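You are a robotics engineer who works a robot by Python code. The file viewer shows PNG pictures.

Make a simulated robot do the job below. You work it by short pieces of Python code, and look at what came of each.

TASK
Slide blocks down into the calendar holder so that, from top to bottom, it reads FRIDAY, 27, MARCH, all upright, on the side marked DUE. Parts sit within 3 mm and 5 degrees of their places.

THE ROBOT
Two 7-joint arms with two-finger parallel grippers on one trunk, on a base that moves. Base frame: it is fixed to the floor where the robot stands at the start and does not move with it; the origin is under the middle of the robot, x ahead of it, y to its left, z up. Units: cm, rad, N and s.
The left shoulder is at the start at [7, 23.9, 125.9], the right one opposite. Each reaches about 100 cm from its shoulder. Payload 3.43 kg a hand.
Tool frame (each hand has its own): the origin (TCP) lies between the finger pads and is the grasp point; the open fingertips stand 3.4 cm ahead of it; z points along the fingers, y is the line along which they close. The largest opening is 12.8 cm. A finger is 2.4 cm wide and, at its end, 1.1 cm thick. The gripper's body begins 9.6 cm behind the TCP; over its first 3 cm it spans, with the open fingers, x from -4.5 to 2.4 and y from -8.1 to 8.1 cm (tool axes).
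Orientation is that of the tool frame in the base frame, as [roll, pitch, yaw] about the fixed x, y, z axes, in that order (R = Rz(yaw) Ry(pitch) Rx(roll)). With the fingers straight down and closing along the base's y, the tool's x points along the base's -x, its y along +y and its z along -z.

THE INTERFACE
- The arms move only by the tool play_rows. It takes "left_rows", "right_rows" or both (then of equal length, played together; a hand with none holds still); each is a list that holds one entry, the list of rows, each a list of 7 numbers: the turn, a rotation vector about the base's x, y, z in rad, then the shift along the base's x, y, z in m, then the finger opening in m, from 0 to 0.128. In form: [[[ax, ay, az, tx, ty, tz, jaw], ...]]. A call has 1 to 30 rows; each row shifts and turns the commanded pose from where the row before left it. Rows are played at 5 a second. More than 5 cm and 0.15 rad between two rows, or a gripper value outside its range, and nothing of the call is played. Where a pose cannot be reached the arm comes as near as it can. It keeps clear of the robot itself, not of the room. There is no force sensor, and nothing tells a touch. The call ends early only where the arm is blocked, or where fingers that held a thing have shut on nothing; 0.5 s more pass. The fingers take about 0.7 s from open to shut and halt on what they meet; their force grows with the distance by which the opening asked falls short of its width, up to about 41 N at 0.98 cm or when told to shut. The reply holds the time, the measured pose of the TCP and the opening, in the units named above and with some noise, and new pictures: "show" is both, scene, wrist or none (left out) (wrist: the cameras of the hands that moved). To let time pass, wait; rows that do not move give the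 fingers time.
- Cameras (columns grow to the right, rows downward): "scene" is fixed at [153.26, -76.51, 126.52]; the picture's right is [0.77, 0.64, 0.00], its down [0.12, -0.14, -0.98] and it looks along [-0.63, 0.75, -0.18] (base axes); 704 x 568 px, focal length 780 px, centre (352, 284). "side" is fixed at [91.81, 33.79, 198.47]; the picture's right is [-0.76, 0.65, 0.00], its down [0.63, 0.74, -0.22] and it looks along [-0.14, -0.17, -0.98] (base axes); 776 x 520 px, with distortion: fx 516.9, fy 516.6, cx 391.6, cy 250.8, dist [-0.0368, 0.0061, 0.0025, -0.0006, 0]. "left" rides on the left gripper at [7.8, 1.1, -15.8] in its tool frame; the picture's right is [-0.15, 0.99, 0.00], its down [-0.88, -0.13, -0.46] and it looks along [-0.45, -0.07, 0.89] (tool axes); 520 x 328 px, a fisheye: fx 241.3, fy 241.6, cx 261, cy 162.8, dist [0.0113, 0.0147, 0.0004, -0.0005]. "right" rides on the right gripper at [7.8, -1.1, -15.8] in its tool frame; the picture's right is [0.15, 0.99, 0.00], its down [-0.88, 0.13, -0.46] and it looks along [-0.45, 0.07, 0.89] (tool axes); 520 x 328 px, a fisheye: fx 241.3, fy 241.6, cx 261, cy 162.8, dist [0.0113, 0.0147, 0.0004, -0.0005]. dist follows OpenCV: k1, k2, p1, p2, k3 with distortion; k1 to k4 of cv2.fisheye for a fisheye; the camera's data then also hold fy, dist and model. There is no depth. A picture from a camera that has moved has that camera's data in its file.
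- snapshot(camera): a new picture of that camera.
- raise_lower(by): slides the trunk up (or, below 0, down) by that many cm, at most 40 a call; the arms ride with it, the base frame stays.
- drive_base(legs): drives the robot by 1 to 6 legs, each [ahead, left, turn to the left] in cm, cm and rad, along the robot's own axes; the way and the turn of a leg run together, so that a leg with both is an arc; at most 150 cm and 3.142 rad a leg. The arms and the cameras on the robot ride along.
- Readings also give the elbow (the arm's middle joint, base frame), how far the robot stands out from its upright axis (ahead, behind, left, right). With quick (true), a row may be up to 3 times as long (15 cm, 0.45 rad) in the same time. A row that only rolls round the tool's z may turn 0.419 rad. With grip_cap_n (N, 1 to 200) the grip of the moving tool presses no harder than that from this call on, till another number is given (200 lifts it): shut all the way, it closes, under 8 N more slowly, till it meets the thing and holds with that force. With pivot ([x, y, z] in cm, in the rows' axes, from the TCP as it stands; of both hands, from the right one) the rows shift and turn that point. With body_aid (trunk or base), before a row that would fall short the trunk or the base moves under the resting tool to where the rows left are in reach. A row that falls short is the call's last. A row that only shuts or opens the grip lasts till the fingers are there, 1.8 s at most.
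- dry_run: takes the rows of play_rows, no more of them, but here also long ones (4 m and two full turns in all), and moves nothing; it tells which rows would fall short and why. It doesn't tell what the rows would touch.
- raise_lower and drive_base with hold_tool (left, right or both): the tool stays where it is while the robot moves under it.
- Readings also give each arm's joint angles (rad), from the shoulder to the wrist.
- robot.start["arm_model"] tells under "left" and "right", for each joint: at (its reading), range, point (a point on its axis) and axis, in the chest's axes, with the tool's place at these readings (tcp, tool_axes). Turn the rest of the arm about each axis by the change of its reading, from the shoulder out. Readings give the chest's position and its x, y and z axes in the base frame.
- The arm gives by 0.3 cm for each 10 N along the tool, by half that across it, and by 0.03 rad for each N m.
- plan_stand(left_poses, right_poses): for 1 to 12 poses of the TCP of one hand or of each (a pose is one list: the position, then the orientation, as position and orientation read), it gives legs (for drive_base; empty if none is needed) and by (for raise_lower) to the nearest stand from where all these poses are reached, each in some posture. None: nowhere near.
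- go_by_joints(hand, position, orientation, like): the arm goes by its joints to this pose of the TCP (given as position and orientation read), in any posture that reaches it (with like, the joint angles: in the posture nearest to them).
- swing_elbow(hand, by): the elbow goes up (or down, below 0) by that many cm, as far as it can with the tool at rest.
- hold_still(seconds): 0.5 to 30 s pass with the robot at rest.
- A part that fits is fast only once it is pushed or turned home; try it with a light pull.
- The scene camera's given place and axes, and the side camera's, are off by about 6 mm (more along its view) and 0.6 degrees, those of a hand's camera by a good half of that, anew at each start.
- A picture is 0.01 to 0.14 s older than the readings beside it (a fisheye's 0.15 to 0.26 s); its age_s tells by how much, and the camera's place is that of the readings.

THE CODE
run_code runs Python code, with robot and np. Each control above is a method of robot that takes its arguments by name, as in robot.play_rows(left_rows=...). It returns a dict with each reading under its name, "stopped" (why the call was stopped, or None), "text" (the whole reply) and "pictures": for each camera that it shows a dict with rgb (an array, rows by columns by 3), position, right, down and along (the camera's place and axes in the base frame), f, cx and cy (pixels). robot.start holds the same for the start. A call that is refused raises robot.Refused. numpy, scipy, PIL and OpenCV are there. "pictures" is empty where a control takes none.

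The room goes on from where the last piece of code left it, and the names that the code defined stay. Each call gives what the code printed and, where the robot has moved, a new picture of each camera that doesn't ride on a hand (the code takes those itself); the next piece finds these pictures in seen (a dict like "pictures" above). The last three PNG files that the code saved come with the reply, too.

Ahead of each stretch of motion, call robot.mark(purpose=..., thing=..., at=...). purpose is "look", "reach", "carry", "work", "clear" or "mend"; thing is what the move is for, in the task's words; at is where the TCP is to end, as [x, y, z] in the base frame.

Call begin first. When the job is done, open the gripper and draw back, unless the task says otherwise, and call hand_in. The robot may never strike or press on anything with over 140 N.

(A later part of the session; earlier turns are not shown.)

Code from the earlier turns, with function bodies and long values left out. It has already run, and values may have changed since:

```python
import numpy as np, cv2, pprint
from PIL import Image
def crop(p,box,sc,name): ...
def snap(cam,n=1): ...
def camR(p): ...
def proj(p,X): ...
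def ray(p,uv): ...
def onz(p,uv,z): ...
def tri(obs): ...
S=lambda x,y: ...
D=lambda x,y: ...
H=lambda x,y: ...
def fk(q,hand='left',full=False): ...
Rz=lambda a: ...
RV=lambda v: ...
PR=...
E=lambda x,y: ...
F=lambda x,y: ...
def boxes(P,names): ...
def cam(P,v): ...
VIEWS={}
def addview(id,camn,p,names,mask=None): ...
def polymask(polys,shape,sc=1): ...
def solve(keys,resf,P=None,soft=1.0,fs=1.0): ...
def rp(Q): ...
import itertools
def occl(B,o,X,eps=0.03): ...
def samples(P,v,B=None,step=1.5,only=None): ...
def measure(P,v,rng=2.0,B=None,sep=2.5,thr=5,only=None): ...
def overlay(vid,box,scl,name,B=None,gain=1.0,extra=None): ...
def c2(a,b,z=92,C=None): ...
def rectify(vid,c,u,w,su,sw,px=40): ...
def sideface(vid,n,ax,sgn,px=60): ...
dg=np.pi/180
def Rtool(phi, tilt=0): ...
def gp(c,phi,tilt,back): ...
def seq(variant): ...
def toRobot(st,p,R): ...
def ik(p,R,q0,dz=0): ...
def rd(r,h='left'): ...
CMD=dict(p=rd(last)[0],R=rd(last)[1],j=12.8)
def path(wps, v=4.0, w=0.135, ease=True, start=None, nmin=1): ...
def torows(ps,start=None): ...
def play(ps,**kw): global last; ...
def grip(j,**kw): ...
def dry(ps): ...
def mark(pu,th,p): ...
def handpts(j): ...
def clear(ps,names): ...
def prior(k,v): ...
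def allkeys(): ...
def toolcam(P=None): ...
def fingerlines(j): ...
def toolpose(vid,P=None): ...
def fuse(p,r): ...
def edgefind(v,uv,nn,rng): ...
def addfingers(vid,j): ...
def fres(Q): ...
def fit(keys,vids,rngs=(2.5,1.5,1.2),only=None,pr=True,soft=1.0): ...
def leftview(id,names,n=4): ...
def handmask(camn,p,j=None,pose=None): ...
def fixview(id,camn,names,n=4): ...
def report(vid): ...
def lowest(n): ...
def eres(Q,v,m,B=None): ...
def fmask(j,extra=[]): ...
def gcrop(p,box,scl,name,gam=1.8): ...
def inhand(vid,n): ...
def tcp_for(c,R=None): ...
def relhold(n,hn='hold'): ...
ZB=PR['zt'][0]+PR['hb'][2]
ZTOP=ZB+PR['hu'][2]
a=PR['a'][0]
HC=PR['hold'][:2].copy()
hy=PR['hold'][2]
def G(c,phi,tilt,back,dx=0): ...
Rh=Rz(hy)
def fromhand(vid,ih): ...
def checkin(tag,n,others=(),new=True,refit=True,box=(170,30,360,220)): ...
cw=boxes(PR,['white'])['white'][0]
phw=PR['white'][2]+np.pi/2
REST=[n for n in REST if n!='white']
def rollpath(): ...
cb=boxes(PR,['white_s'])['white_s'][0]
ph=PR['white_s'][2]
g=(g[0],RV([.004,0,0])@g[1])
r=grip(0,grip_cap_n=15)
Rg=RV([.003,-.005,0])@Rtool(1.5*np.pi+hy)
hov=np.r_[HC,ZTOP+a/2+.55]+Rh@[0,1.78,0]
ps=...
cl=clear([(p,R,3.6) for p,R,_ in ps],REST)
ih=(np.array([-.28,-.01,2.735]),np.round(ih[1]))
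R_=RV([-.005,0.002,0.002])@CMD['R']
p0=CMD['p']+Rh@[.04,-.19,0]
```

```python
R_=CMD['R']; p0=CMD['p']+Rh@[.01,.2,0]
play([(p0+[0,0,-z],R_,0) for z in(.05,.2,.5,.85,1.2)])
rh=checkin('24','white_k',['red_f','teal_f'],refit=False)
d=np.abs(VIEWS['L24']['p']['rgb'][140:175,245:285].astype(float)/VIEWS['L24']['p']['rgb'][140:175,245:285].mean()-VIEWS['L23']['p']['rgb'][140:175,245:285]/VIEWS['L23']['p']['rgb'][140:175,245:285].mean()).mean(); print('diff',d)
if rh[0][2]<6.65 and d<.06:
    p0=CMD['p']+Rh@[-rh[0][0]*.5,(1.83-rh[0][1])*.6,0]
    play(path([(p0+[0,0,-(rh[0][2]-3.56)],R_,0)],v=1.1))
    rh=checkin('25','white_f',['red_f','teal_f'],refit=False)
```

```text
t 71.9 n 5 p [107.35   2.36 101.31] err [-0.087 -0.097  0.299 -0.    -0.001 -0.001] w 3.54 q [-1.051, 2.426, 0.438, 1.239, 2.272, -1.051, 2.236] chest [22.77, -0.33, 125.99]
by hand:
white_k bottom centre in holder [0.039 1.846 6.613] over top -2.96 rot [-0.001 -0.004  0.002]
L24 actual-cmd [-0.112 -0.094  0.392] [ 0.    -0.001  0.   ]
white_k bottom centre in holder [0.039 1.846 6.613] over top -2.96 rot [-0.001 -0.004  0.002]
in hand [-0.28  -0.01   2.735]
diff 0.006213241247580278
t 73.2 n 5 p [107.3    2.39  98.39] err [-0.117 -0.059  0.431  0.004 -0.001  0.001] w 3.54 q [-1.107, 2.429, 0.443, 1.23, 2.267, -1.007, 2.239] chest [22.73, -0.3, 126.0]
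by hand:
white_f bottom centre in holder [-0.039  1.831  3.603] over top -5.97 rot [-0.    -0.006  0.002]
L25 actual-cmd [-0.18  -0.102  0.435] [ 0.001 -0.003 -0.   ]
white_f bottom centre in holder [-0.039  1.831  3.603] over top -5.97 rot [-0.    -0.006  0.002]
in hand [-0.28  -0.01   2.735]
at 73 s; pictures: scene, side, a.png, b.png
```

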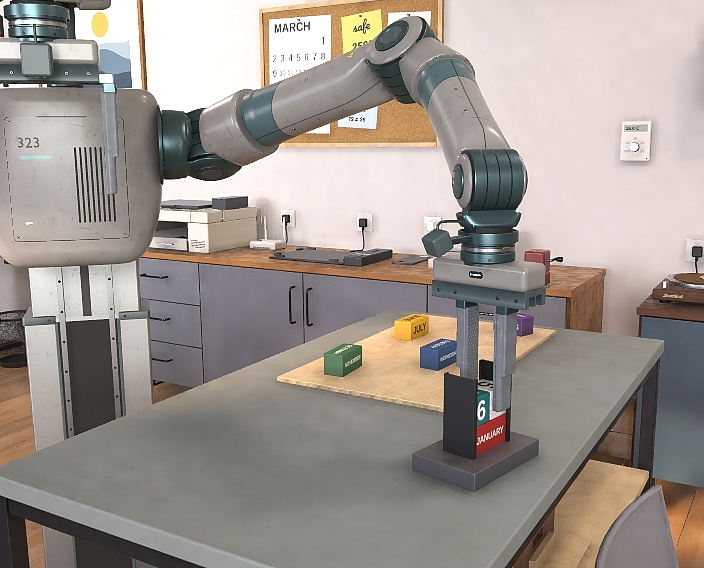

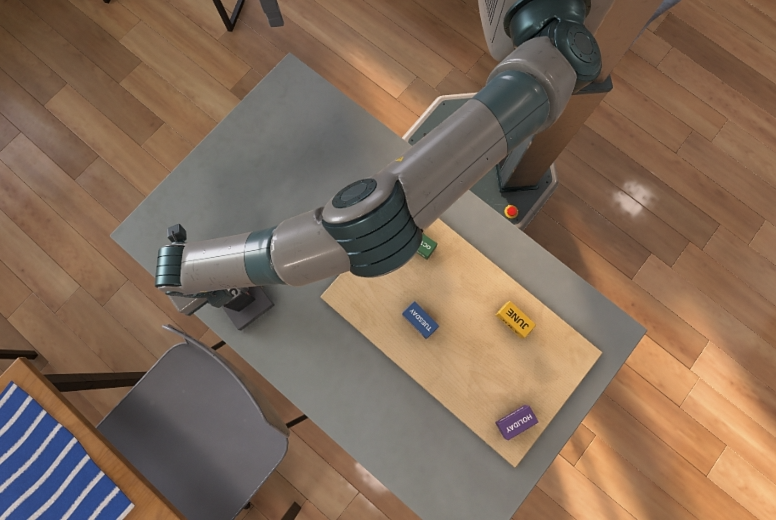

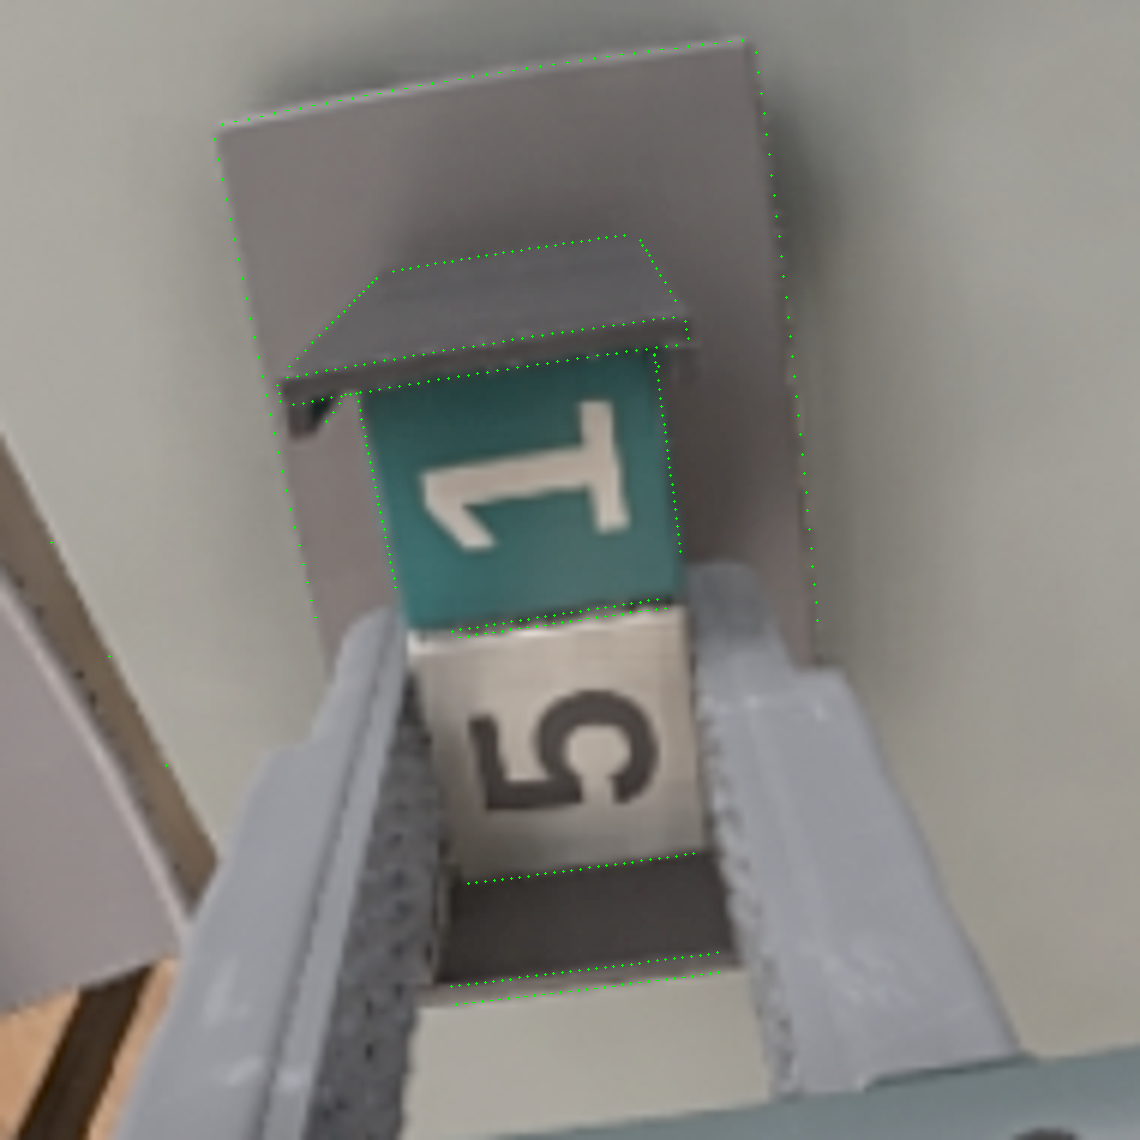

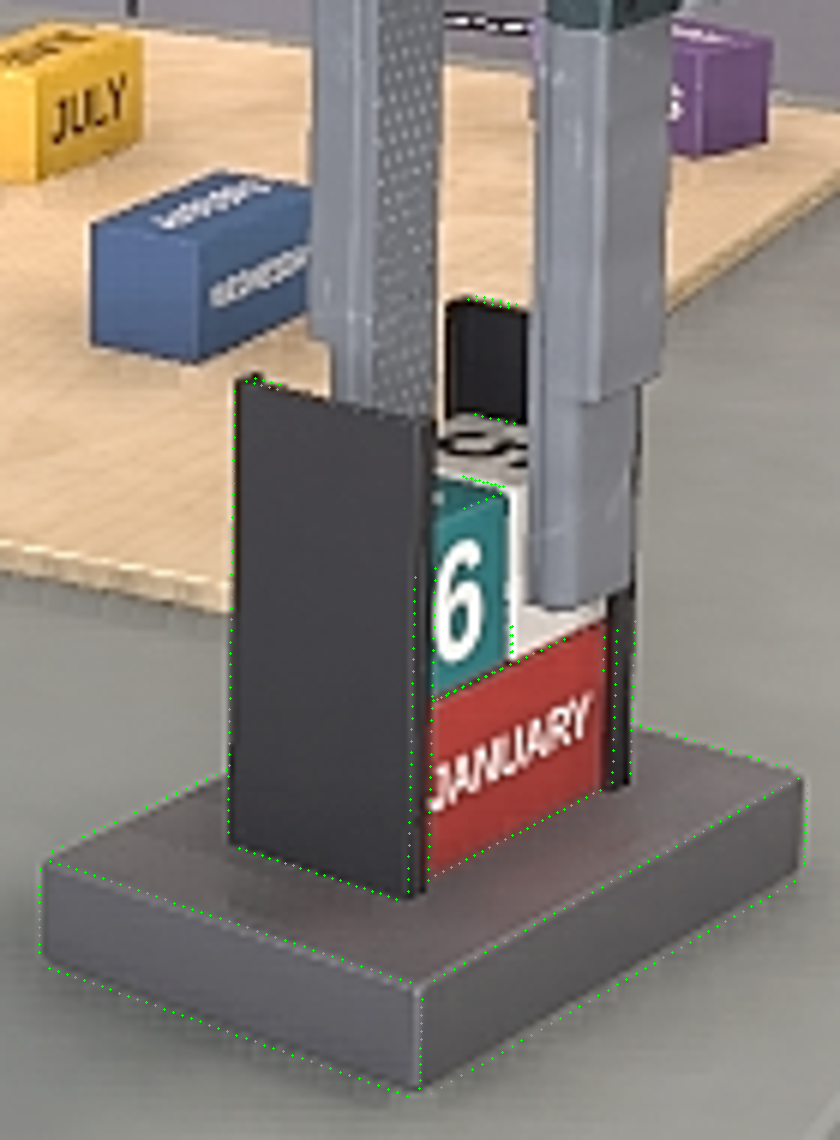

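```python
cp=boxes(PR,['purple'])['purple'][0]; php=PR['purple'][2]+np.pi; Lb=PR['L'][0]; zb=PR['zt'][0]+PR['tb'][0]
off=np.array([-.1,-.1,.15])
p0=CMD['p'].copy(); R0_=CMD['R'].copy()
up=[(p0+[0,0,3],R0_,6.2),(p0+[0,0,6.8],R0_,6.2),(p0+[-4,3,10],Rtool(1.5*np.pi+hy-4*dg,2*dg),6.2)]
ps=path(up+[(*G(cp+[6,-10,3],php+15*dg,36*dg,11),6.6),(*G(cp,php,45*dg,9),6.6)],v=4.5,start=dict(p=p0,R=R0_,j=6.2))
INH=['red_f','teal_f','white_f']
cl=clear(ps,REST+INH)
spp=np.array([79.5,55.5,zb+Lb/2]); hv=np.r_[HC,ZTOP+a/2+.5]
fut=[(*G(cp,php,45*dg,2.8),4),(*G(spp+[0,0,3],php,0,2.8),4),(*G(spp,php,-45*dg,2.8),4),(*G(spp,php,55*dg,2.7),4),(*G([93,30,105],215*dg,10*dg,2.7),4),(*G(hv,1.5*np.pi+hy,-35*dg,2.7),4),(*G(hv-[0,0,3],1.5*np.pi+hy,-35*dg,2.7),4)]
clear(fut,[n for n in REST if n!='purple']+INH)
if dry(ps+fut) and min(cl.values())>.3:
    mark('clear','2 block',p0+[0,0,6.8]); grip(6.2)
    mark('reach','FRIDAY block',G(cp,php,45*dg,2.8)[0]); play(ps)
    leftview('L26',REST); fixview('sc26','scene',REST+INH); fixview('R26','right',REST+INH); fixview('sd26','side',['hold']+INH)
    fit(['purple','v_L26'],['L26','L16','L10','L19','sc0','sd0'],(3,2,1.3),pr=2); report('L26')
    overlay('L26',(0,0,520,328),3,'a.png'); overlay('sc26',(405,350,545,500),6,'b.png',gain=1.2)
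    c,R,h=boxes(PR,['hold'])['hbase']
    Image.fromarray(rectify('R26',c-R[:,0]*1.8+[0,0,6],-R[:,1],R[:,2],12,14,30)).save('c.png')
```

```text
clearance {'board': 4.76, 'wall-1': 4.22, 'lip-1-1': 3.85, 'lip-11': 3.91, 'wall1': 1.2, 'lip1-1': 0.97, 'lip11': 1.15, 'purple': 2.0, 'red_f': 2.93, 'teal_f': 1.24, 'white_f': 1.14}
clearance {'table': 1.17, 'board': 0.37, 'wall-1': 2.4, 'lip-1-1': 2.02, 'lip-11': 2.02, 'wall1': 1.24, 'lip1-1': 0.95, 'lip11': 0.95, 'red_f': 3.81, 'teal_f': 0.83, 'white_f': 0.28}
dry: every row is in reach
t 74.0 n 1 p [107.35   2.36  98.04] err [-0.067 -0.089  0.081  0.004  0.001  0.001] w 6.24 q [-1.108, 2.429, 0.443, 1.232, 2.267, -1.005, 2.239] chest [22.76, -0.3, 125.99]
t 78.7 n 20 p [74.2  59.81 96.92] err [-0.202 -0.113  0.094 -0.003 -0.001 -0.005] w 6.55 q [1.124, 2.445, -2.059, 1.852, 0.234, 0.258, 1.269] chest [22.54, -0.04, 125.93]
purple [80.538 58.549 -0.207] +- [0.009 0.007 0.002]
v_L26 [ 0.157 -0.066 -0.023 -0.001 -0.001  0.001] +- [0.02  0.02  0.019 0.001 0.001 0.001]
{'L26': (625, 0.21), 'L16': (425, 0.21), 'L10': (579, 0.19), 'L19': (564, 0.23), 'sc0': (1182, 0.21), 'sd0': (788, 0.18)}
L26 actual-cmd [-0.092 -0.099  0.133] [-0.003 -0.002 -0.004]
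at 79 s; pictures: scene, side, a.png, b.png, c.png
```

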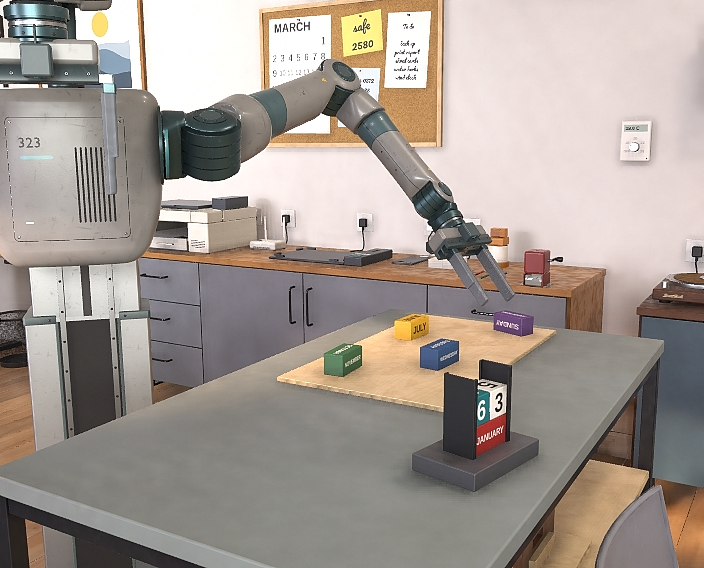

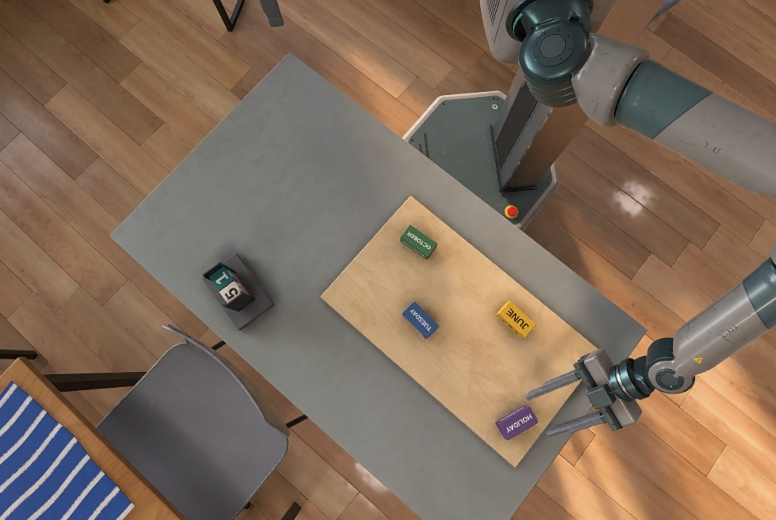

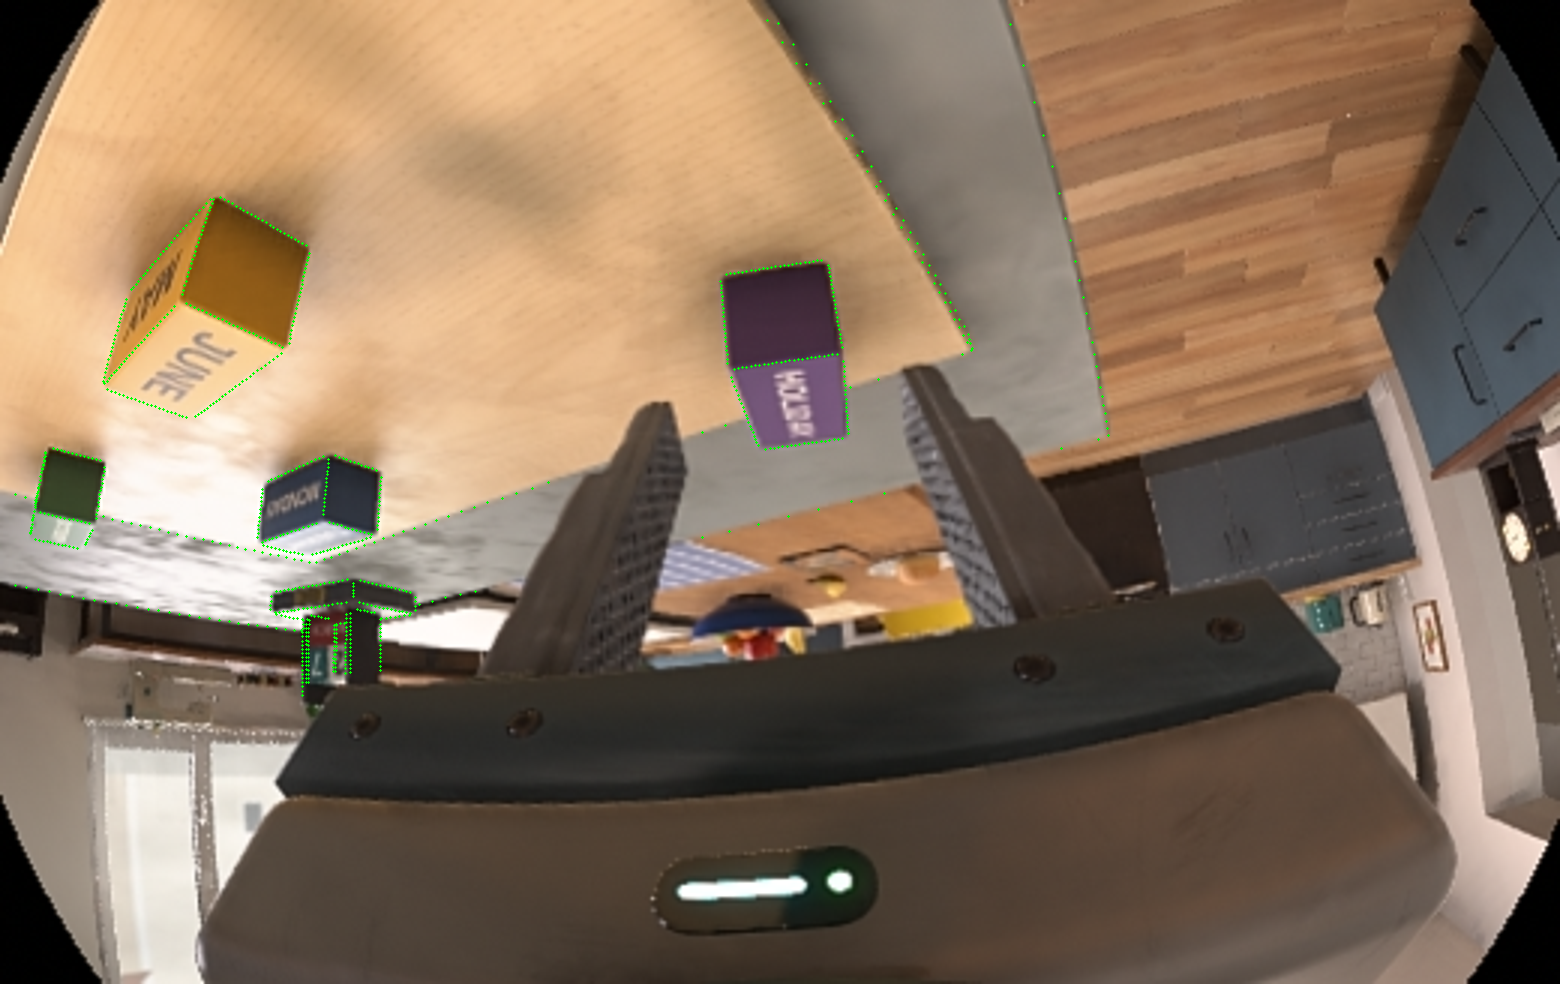

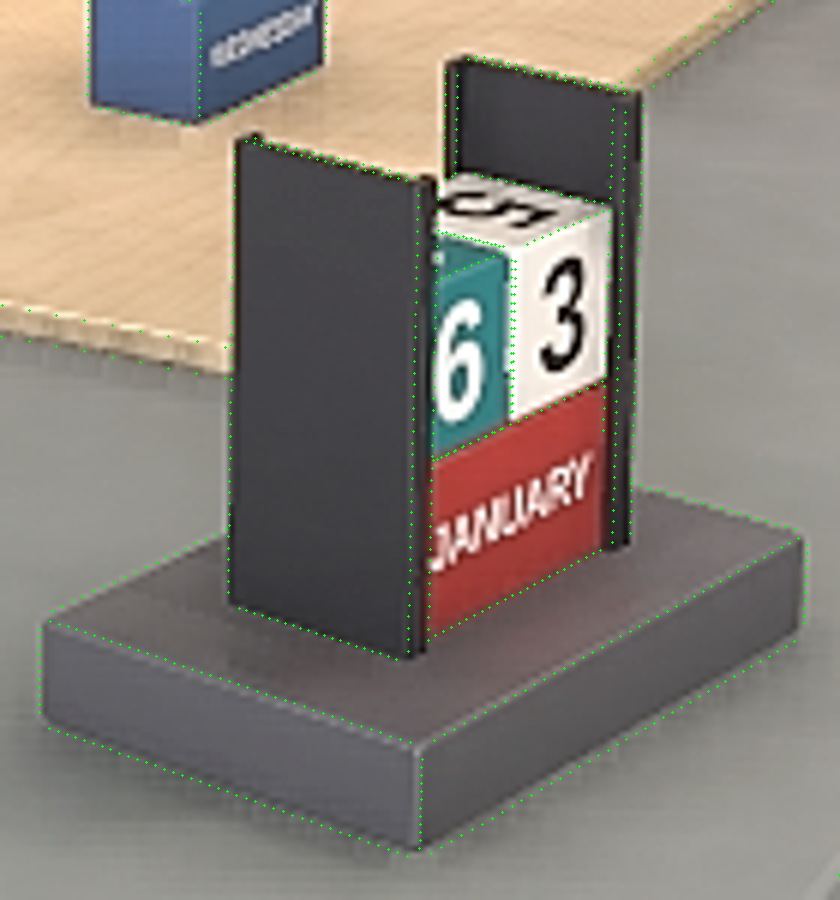

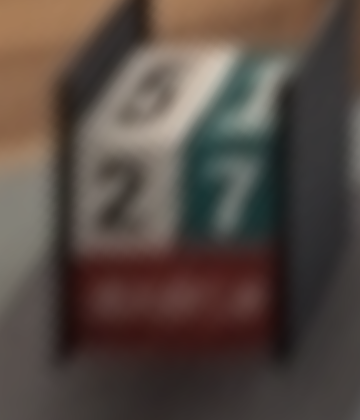

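```python
cp=boxes(PR,['purple'])['purple'][0]; php=PR['purple'][2]+np.pi
REST=[n for n in REST if n!='purple']
g=G(cp,php,45*dg,2.8); ps0=path([(*g,5.6)],v=2.3)
ps=path([(*G(cp+[0,-.2,2.2],php,42*dg,2.8),0),(*G((cp+spp)/2+[0,0,3.6],php,0,2.8),0),(*G(spp+[0,0,2.0],php,-40*dg,2.8),0),(*G(spp+[0,0,.7],php,-45*dg,2.8),0)],w=.148,start=dict(p=g[0],R=g[1],j=0))
fut=[(*G(spp,php,-45*dg,2.8),4),(*G(spp,php,-10*dg,2.7),4),(*G(spp,php,25*dg,2.7),4),(*G(spp,php,55*dg,2.7),4),(*G(spp+[0,0,4],php,50*dg,2.7),4),(*G([93,30,105],215*dg,10*dg,2.7),4),(*G(hv,1.5*np.pi+hy,-35*dg,2.7),4),(*G(hv-[0,0,3],1.5*np.pi+hy,-35*dg,2.7),4)]
cl=clear(ps0+[(p,R,3.6) for p,R,_ in ps],REST); print(len(ps0+ps+fut))
if dry(ps0+ps+fut) and min(cl.values())>.25:
    play(ps0); r=grip(0,grip_cap_n=20); assert 3.2<r['left_width']<3.8
    PR['purple_g']=PR['purple'].copy(); leftview('L27',REST+['purple_g']); fit(['purple_g','v_L27'],['L27'],(3,2,1.3),pr=2); report('L27'); ih=inhand('L27','purple_g'); print(ih)
    assert dry(ps+fut)
    mark('carry','FRIDAY block',G(spp,php,-45*dg,2.8)[0]); play(ps)
    leftview('L28',REST+['purple_h']); PR['purple_h']=fromhand('L28',ih); fixview('sc28','scene',REST+['purple_h'])
    fit(['v_L28'],['L28'],(3,2,1.3),only=REST,pr=False); PR['purple_h']=fromhand('L28',ih); print('gap',lowest('purple_h')-zb)
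    fit(['purple_h','v_L28'],['L28','sc28'],(2,1.3),pr=2); report('L28'); print('gap',lowest('purple_h')-zb)
    overlay('L28',(0,0,520,328),3,'a.png')
```

```text
clearance {'table': 1.17, 'board': 0.37}
26
dry: every row is in reach
t 80.2 n 5 p [78.61 59.08 92.49] err [-0.09   0.024  0.048 -0.004 -0.001  0.003] w 5.62 q [1.222, 2.327, -2.117, 1.78, 0.248, 0.192, 1.255] chest [22.58, -0.02, 125.94]
t 81.6 n 1 p [78.53 59.2  92.41] err [-0.17   0.144 -0.032 -0.002  0.001 -0.002] w 3.55 q [1.222, 2.325, -2.117, 1.777, 0.248, 0.195, 1.251] chest [22.57, -0.03, 125.93]
purple_g [80.542 58.747 -0.199] +- [0.039 0.032 0.006]
v_L27 [ 0.072 -0.072  0.01   0.    -0.001 -0.001] +- [0.019 0.031 0.018 0.001 0.001 0.001]
{'L27': (440, 0.21)}
L27 actual-cmd [-0.188  0.076  0.018] [-0.001 -0.002 -0.003]
(array([-0.149,  0.047,  2.767]), array([[-0.706,  0.007, -0.708],
       [ 0.011,  1.   , -0.   ],
       [ 0.708, -0.008, -0.706]]))
dry: every row is in reach
t 85.0 n 13 p [81.23 55.1  95.  ] err [-0.308 -0.093  0.058 -0.002 -0.003  0.   ] w 3.55 q [-1.011, 2.145, -0.716, 1.169, -0.321, 1.292, 2.522] chest [22.85, -0.09, 125.83]
gap [0.569 0.576 0.593 0.6  ]
purple_h [79.491 55.446 92.967  0.168  1.56  -0.163] +- [0.024 0.025 0.036 0.013 0.004 0.007]
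v_L28 [ 0.018 -0.041 -0.051 -0.002  0.001  0.002] +- [0.032 0.032 0.027 0.001 0.001 0.001]
{'L28': (621, 0.19), 'sc28': (969, 0.23)}
L28 actual-cmd [-0.257 -0.143  0.116] [-0.005 -0.002  0.001]
gap [0.541 0.555 0.556 0.571]
at 85 s; pictures: scene, side, a.png
```

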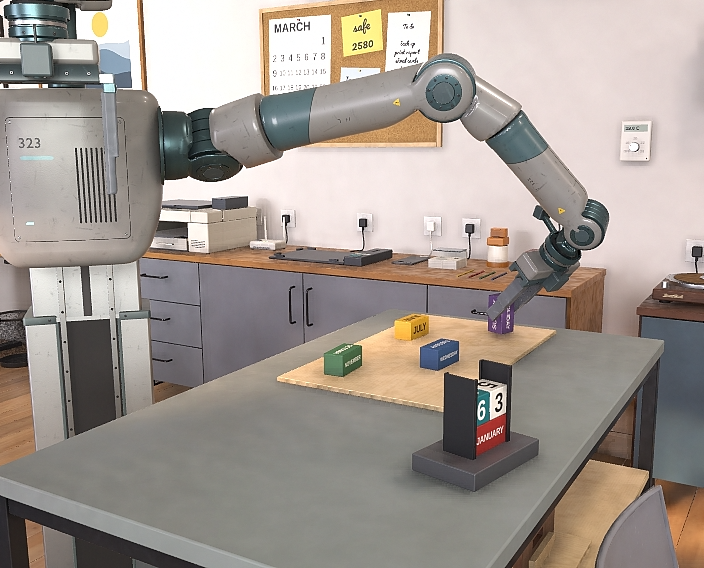

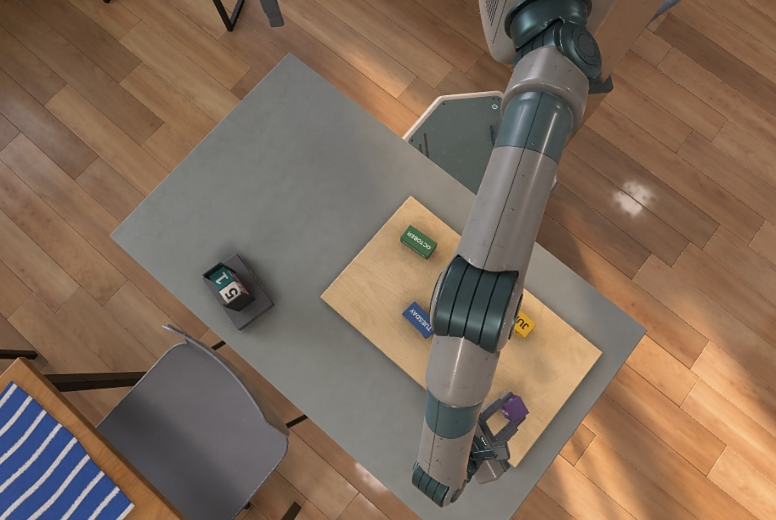

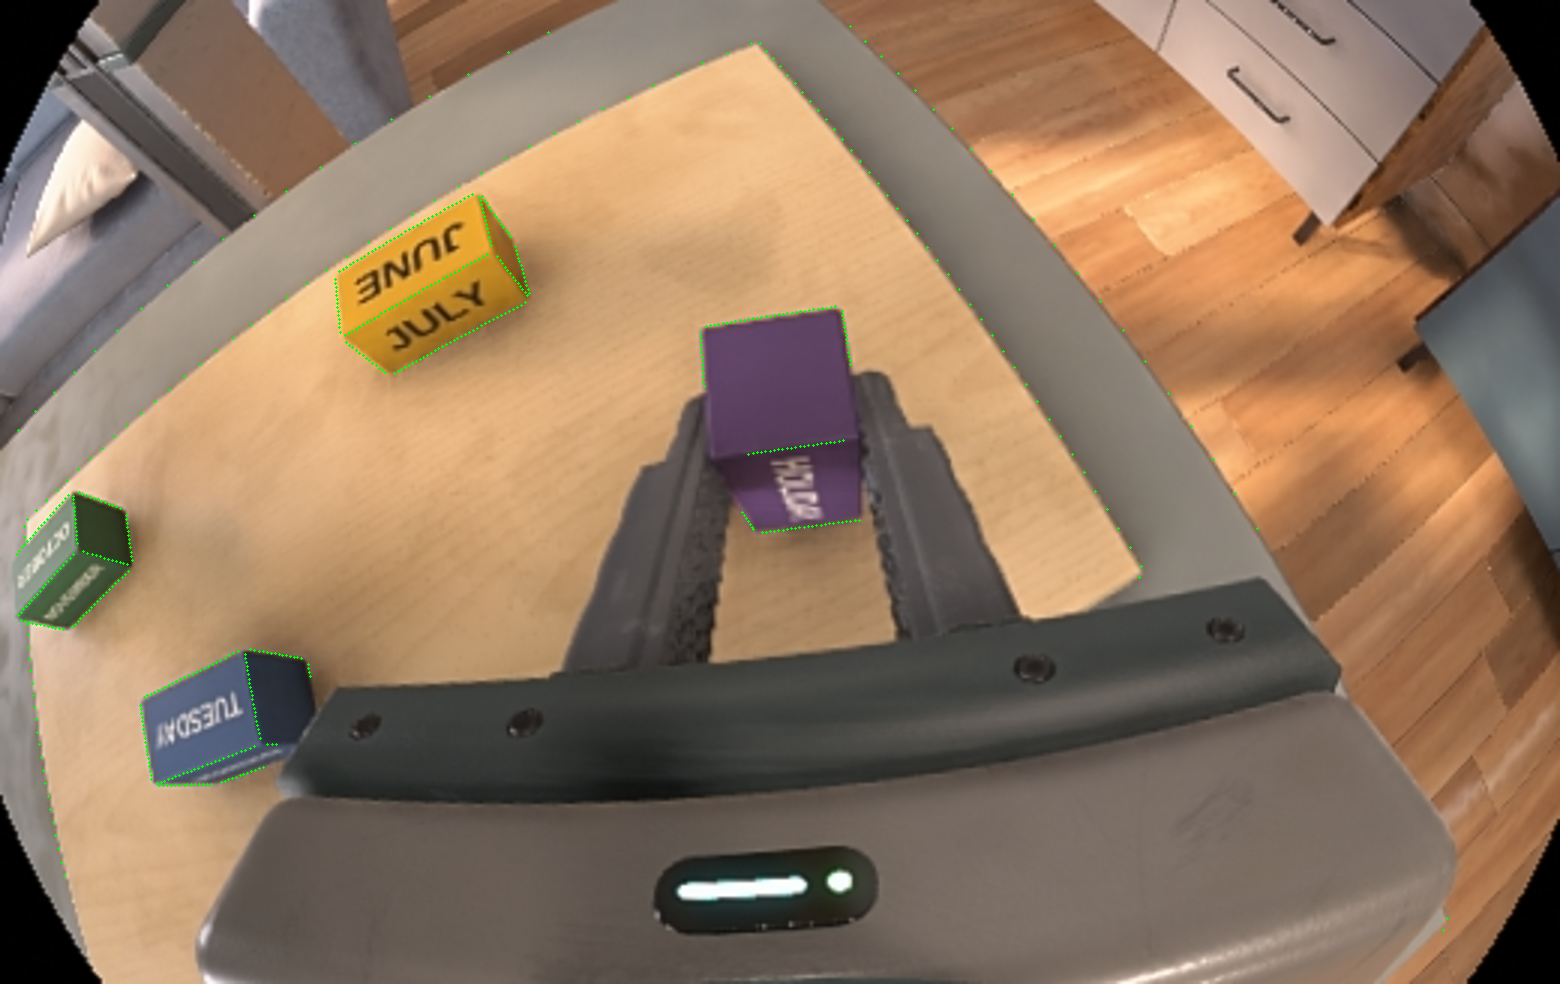

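```python
cs=np.r_[PR['purple_h'][:2],zb+Lb/2]; off=np.array([-.15,0,.05])
def swing(cs,ph,start=None): return path([(*G(cs+[0,0,.2],ph,-20*dg,3),8.5),(*G(cs+[0,0,.3],ph,5*dg,3),8.5),(*G(cs+[0,0,.2],ph,32*dg,3),8.2),(*G(cs,ph,55*dg,2.8),6.2)],w=.148,start=start)
def carry(cs,ph,start=None):
    hv=np.r_[HC,ZTOP+a/2+.6]; pf=1.5*np.pi+hy
    ps=path([(*G(cs+[.8,-1.5,4],ph+2*dg,52*dg,2.8),0),(*G([92,30,103.5],ph+50*dg,12*dg,2.8),0),(*G(hv+[-2,3,2.2],pf-4*dg,-32*dg,2.8),0),(*G(hv,pf,-35*dg,2.8),0)],v=4.0,w=.135,start=start)
    return ps
st1=dict(p=CMD['p']+[0,0,-.6],R=CMD['R'],j=8); ps=swing(cs,php,st1); pc=carry(cs,php,dict(p=ps[-1][0],R=ps[-1][1],j=0)); print(len(ps),len(pc))
if dry(ps+pc+[(pc[-1][0]-[0,0,3],pc[-1][1],0)]):
    play(path([(st1['p'],CMD['R'],0)],v=0.6))
    mark('reach','FRIDAY block',ps[-1][0]); grip(7.5)
    PR['purple_up']=np.r_[cs[:2],php]
    leftview('L29',REST+['purple_up']); fixview('sc29','scene',['purple_up'])
    fit(['purple_up','v_L29'],['L29','sc29'],(3,2,1.3),pr=2); report('L29'); overlay('L29',(0,0,520,328),2,'b.png')
    assert np.linalg.norm(PR['purple_up'][:2]-cs[:2])<.4
    cs=np.r_[PR['purple_up'][:2],cs[2]]; phs=PR['purple_up'][2]; ps=swing(cs,phs); clear(ps,REST+['purple_up'])
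    assert dry(ps); play(ps)
    leftview('L30',REST+['purple_up']); fixview('sc30','scene',['purple_up'])
    fit(['purple_up','v_L30'],['L29','sc29','L30','sc30'],(3,2,1.3),pr=2); report('L30'); overlay('L30',(0,0,520,328),3,'a.png'); print(inhand('L30','purple_up'))
    pc=carry(cs,phs); dry(pc+[(pc[-1][0]-[0,0,3],pc[-1][1],0)])
```

```text
14 21
dry: every row is in reach
t 86.1 n 3 p [81.38 55.08 94.46] err [-0.158 -0.113  0.118 -0.003 -0.003 -0.002] w 3.55 q [-0.983, 2.108, -0.672, 1.161, -0.394, 1.306, 2.567] chest [22.88, -0.1, 125.82]
t 87.0 n 1 p [81.39 55.05 94.44] err [-0.148 -0.143  0.098 -0.003  0.     0.001] w 7.45 q [-0.986, 2.108, -0.668, 1.159, -0.394, 1.309, 2.567] chest [22.86, -0.09, 125.82]
purple_up [79.526 55.433  2.93 ] +- [0.021 0.02  0.006]
v_L29 [-0.106  0.014 -0.061 -0.001  0.001 -0.001] +- [0.031 0.031 0.024 0.001 0.001 0.001]
{'L29': (668, 0.19), 'sc29': (40, 0.12)}
L29 actual-cmd [-0.247 -0.144  0.12 ] [-0.005  0.001 -0.001]
clearance {'table': 3.01, 'board': 2.22, 'purple_up': 1.27}
dry: every row is in reach
t 90.4 n 14 p [77.29 55.84 94.15] err [-0.143 -0.074  0.182 -0.003 -0.003 -0.006] w 6.16 q [1.464, 2.494, -2.133, 1.888, -0.094, 0.166, 1.424] chest [22.57, 0.1, 126.16]
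purple_up [79.522 55.429  2.933] +- [0.008 0.007 0.005]
v_L30 [ 0.159 -0.094  0.121  0.001  0.004  0.   ] +- [0.012 0.017 0.013 0.001 0.001 0.001]
{'L29': (669, 0.2), 'sc29': (40, 0.12), 'L30': (658, 0.29), 'sc30': (45, 0.12)}
L30 actual-cmd [-0.104 -0.105  0.283] [-0.002  0.002 -0.007]
(array([0.229, 0.107, 2.876]), array([[ 0.574, -0.004, -0.819],
       [-0.009, -1.   , -0.002],
       [-0.818,  0.009, -0.574]]))
dry: every row is in reach
at 90 s; pictures: scene, side, b.png, a.png
```

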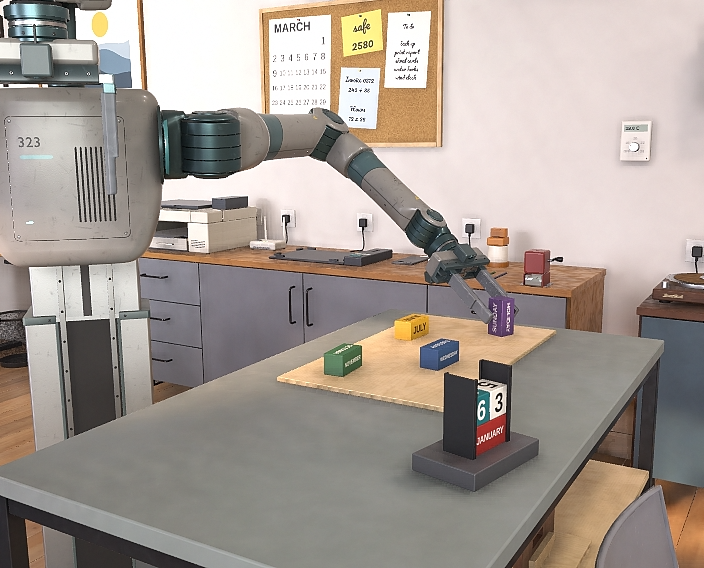

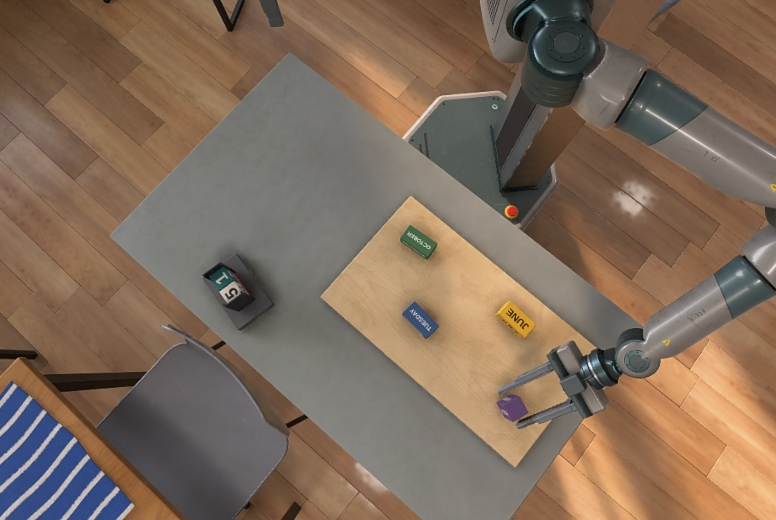

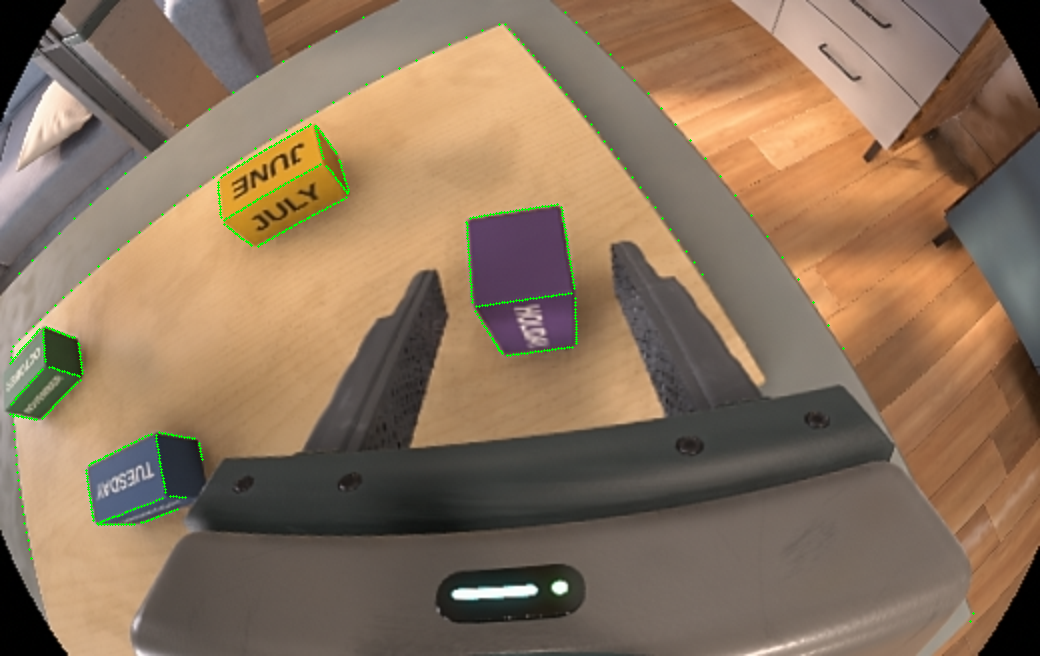

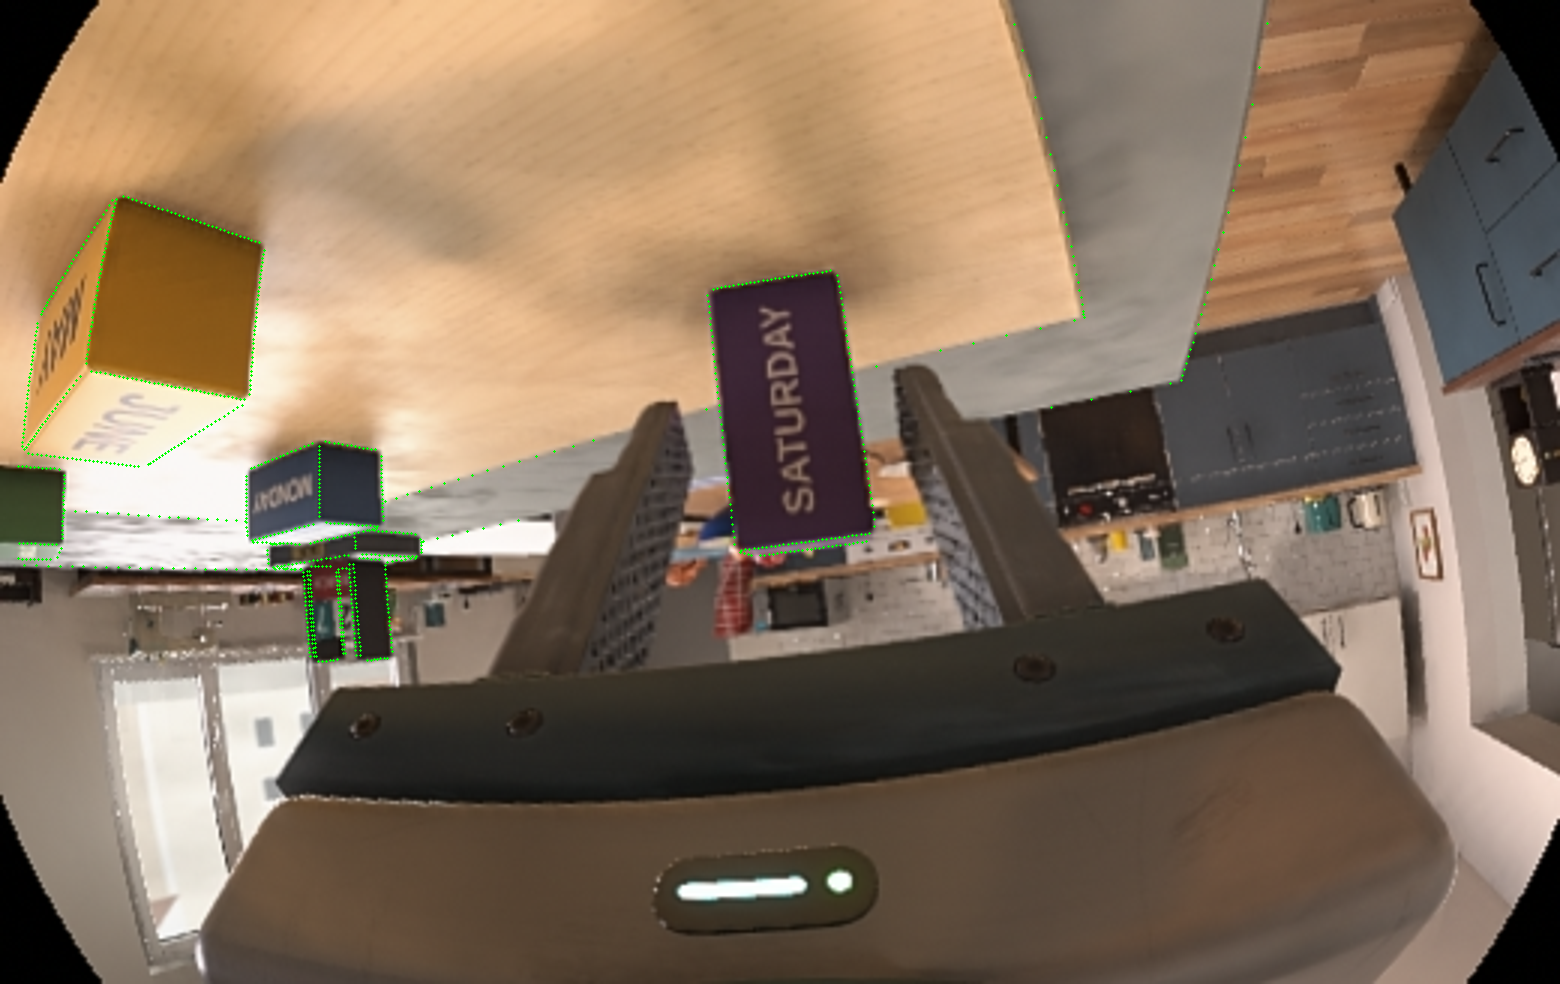

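```python
r=grip(0,grip_cap_n=20); assert 3.2<r['left_width']<3.8
PR['purple_g_up']=PR['purple_up'].copy(); leftview('L31',REST+['purple_g_up']); fixview('sc31','scene',['purple_g_up'])
fit(['purple_g_up','v_L31'],['L31','sc31'],(3,2,1.3),pr=2); report('L31'); ih=inhand('L31','purple_g_up'); print(ih)
pf=1.5*np.pi+hy; off=np.array([-.15,-.08,.15]); Rg=RV([0,-.002,0])@Rtool(pf,-35*dg)
hov=np.r_[HC,ZTOP+a/2+.65]
W=[(cs+[.8,-1.5,4],Rtool(phs+2*dg,52*dg)),([92,30,103.8],Rtool(phs+50*dg,12*dg)),(hov+[-2,3,2.2],Rtool(pf-4*dg,-32*dg)),(hov,Rg)]
ps=path([(tcp_for(c,R),R,0) for c,R in W],v=4.0,w=.135)
ps.insert(-1,(ps[-1][0]*.7+ps[-2][0]*.3+[0,0,.25],Rg,0))
cl=clear([(p,R,3.6) for p,R,_ in ps],REST+INH)
B=boxes(PR,REST+INH); hs=np.array([a,a,Lb])/2; Ux=np.array(list(itertools.product(np.linspace(-1,1,5),repeat=3)))*hs
dm=[]
for p,R,_ in ps:
    X=p+off+(ih[0]+Ux@ih[1].T)@R.T; dm.append(min(np.linalg.norm(np.maximum(abs((X-c)@Rb)-h,0),axis=1).min() for c,Rb,h in B.values()))
print(np.round(dm,1))
if dry(ps+[(ps[-1][0]-[0,0,3.2],Rg,0)]) and min(dm)>.5:
    mark('carry','FRIDAY block',tcp_for(np.r_[HC,ZB+2.5*a])); play(ps)
    rh=checkin('32','purple_i_up',INH)
```

```text
t 91.7 n 1 p [77.26 55.85 94.17] err [-0.173 -0.064  0.202 -0.     0.    -0.004] w 3.55 q [1.461, 2.494, -2.133, 1.888, -0.093, 0.164, 1.424] chest [22.56, 0.1, 126.16]
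purple_g_up [79.453 55.394  2.958] +- [0.036 0.036 0.016]
v_L31 [ 0.065 -0.09  -0.047 -0.    -0.003 -0.002] +- [0.014 0.023 0.016 0.001 0.001 0.001]
{'L31': (575, 0.29), 'sc31': (46, 0.21)}
L31 actual-cmd [-0.093 -0.115  0.282] [-0.    -0.003 -0.007]
(array([0.28 , 0.061, 2.815]), array([[ 0.571, -0.02 , -0.821],
       [-0.034, -0.999,  0.001],
       [-0.82 ,  0.028, -0.571]]))
clearance {'table': 4.62, 'board': 3.82, 'wall-1': 3.56, 'lip-1-1': 3.28, 'lip-11': 3.28, 'wall1': 2.57, 'lip1-1': 2.33, 'lip11': 2.38, 'teal_f': 3.48, 'white_f': 3.36}
[ 1.4  4.2  6.1  7.4  8.3  9.1  8.5  8.7  8.9  9.5 10.3 11.3 11.6 11.9 10.6  7.4  4.3  2.5  2.9  1.7  1.1  0.6]
dry: every row is in reach
t 96.6 n 22 p [107.46   2.99 104.4 ] err [-0.072  0.278  0.123  0.002 -0.002 -0.002] w 3.55 q [-1.019, 2.133, 0.532, 1.26, 2.704, -0.915, 1.78] chest [22.89, -0.27, 125.94]
by hand:
purple_i_up bottom centre in holder [-0.032  0.286 10.274] over top 0.7 rot [-0.002  0.031 -0.001]
purple_i_up [107.264   1.131 102.23   -1.243  -1.18   -1.229] +- [0.04  0.029 0.019 0.01  0.011 0.014]
v_L32 [-0.048  0.016  0.012 -0.     0.     0.   ] +- [0.036 0.042 0.036 0.001 0.001 0.001]
{'L32': (243, 0.17), 'sc32': (531, 0.22)}
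L32 actual-cmd [-0.123  0.201  0.2  ] [ 0.001 -0.001 -0.002]
purple_i_up bottom centre in holder [-0.011  0.342 10.174] over top 0.6 rot [0.001 0.013 0.009]
in hand [0.178 0.063 2.865]
at 97 s; pictures: scene, side, a.png, b.png
```

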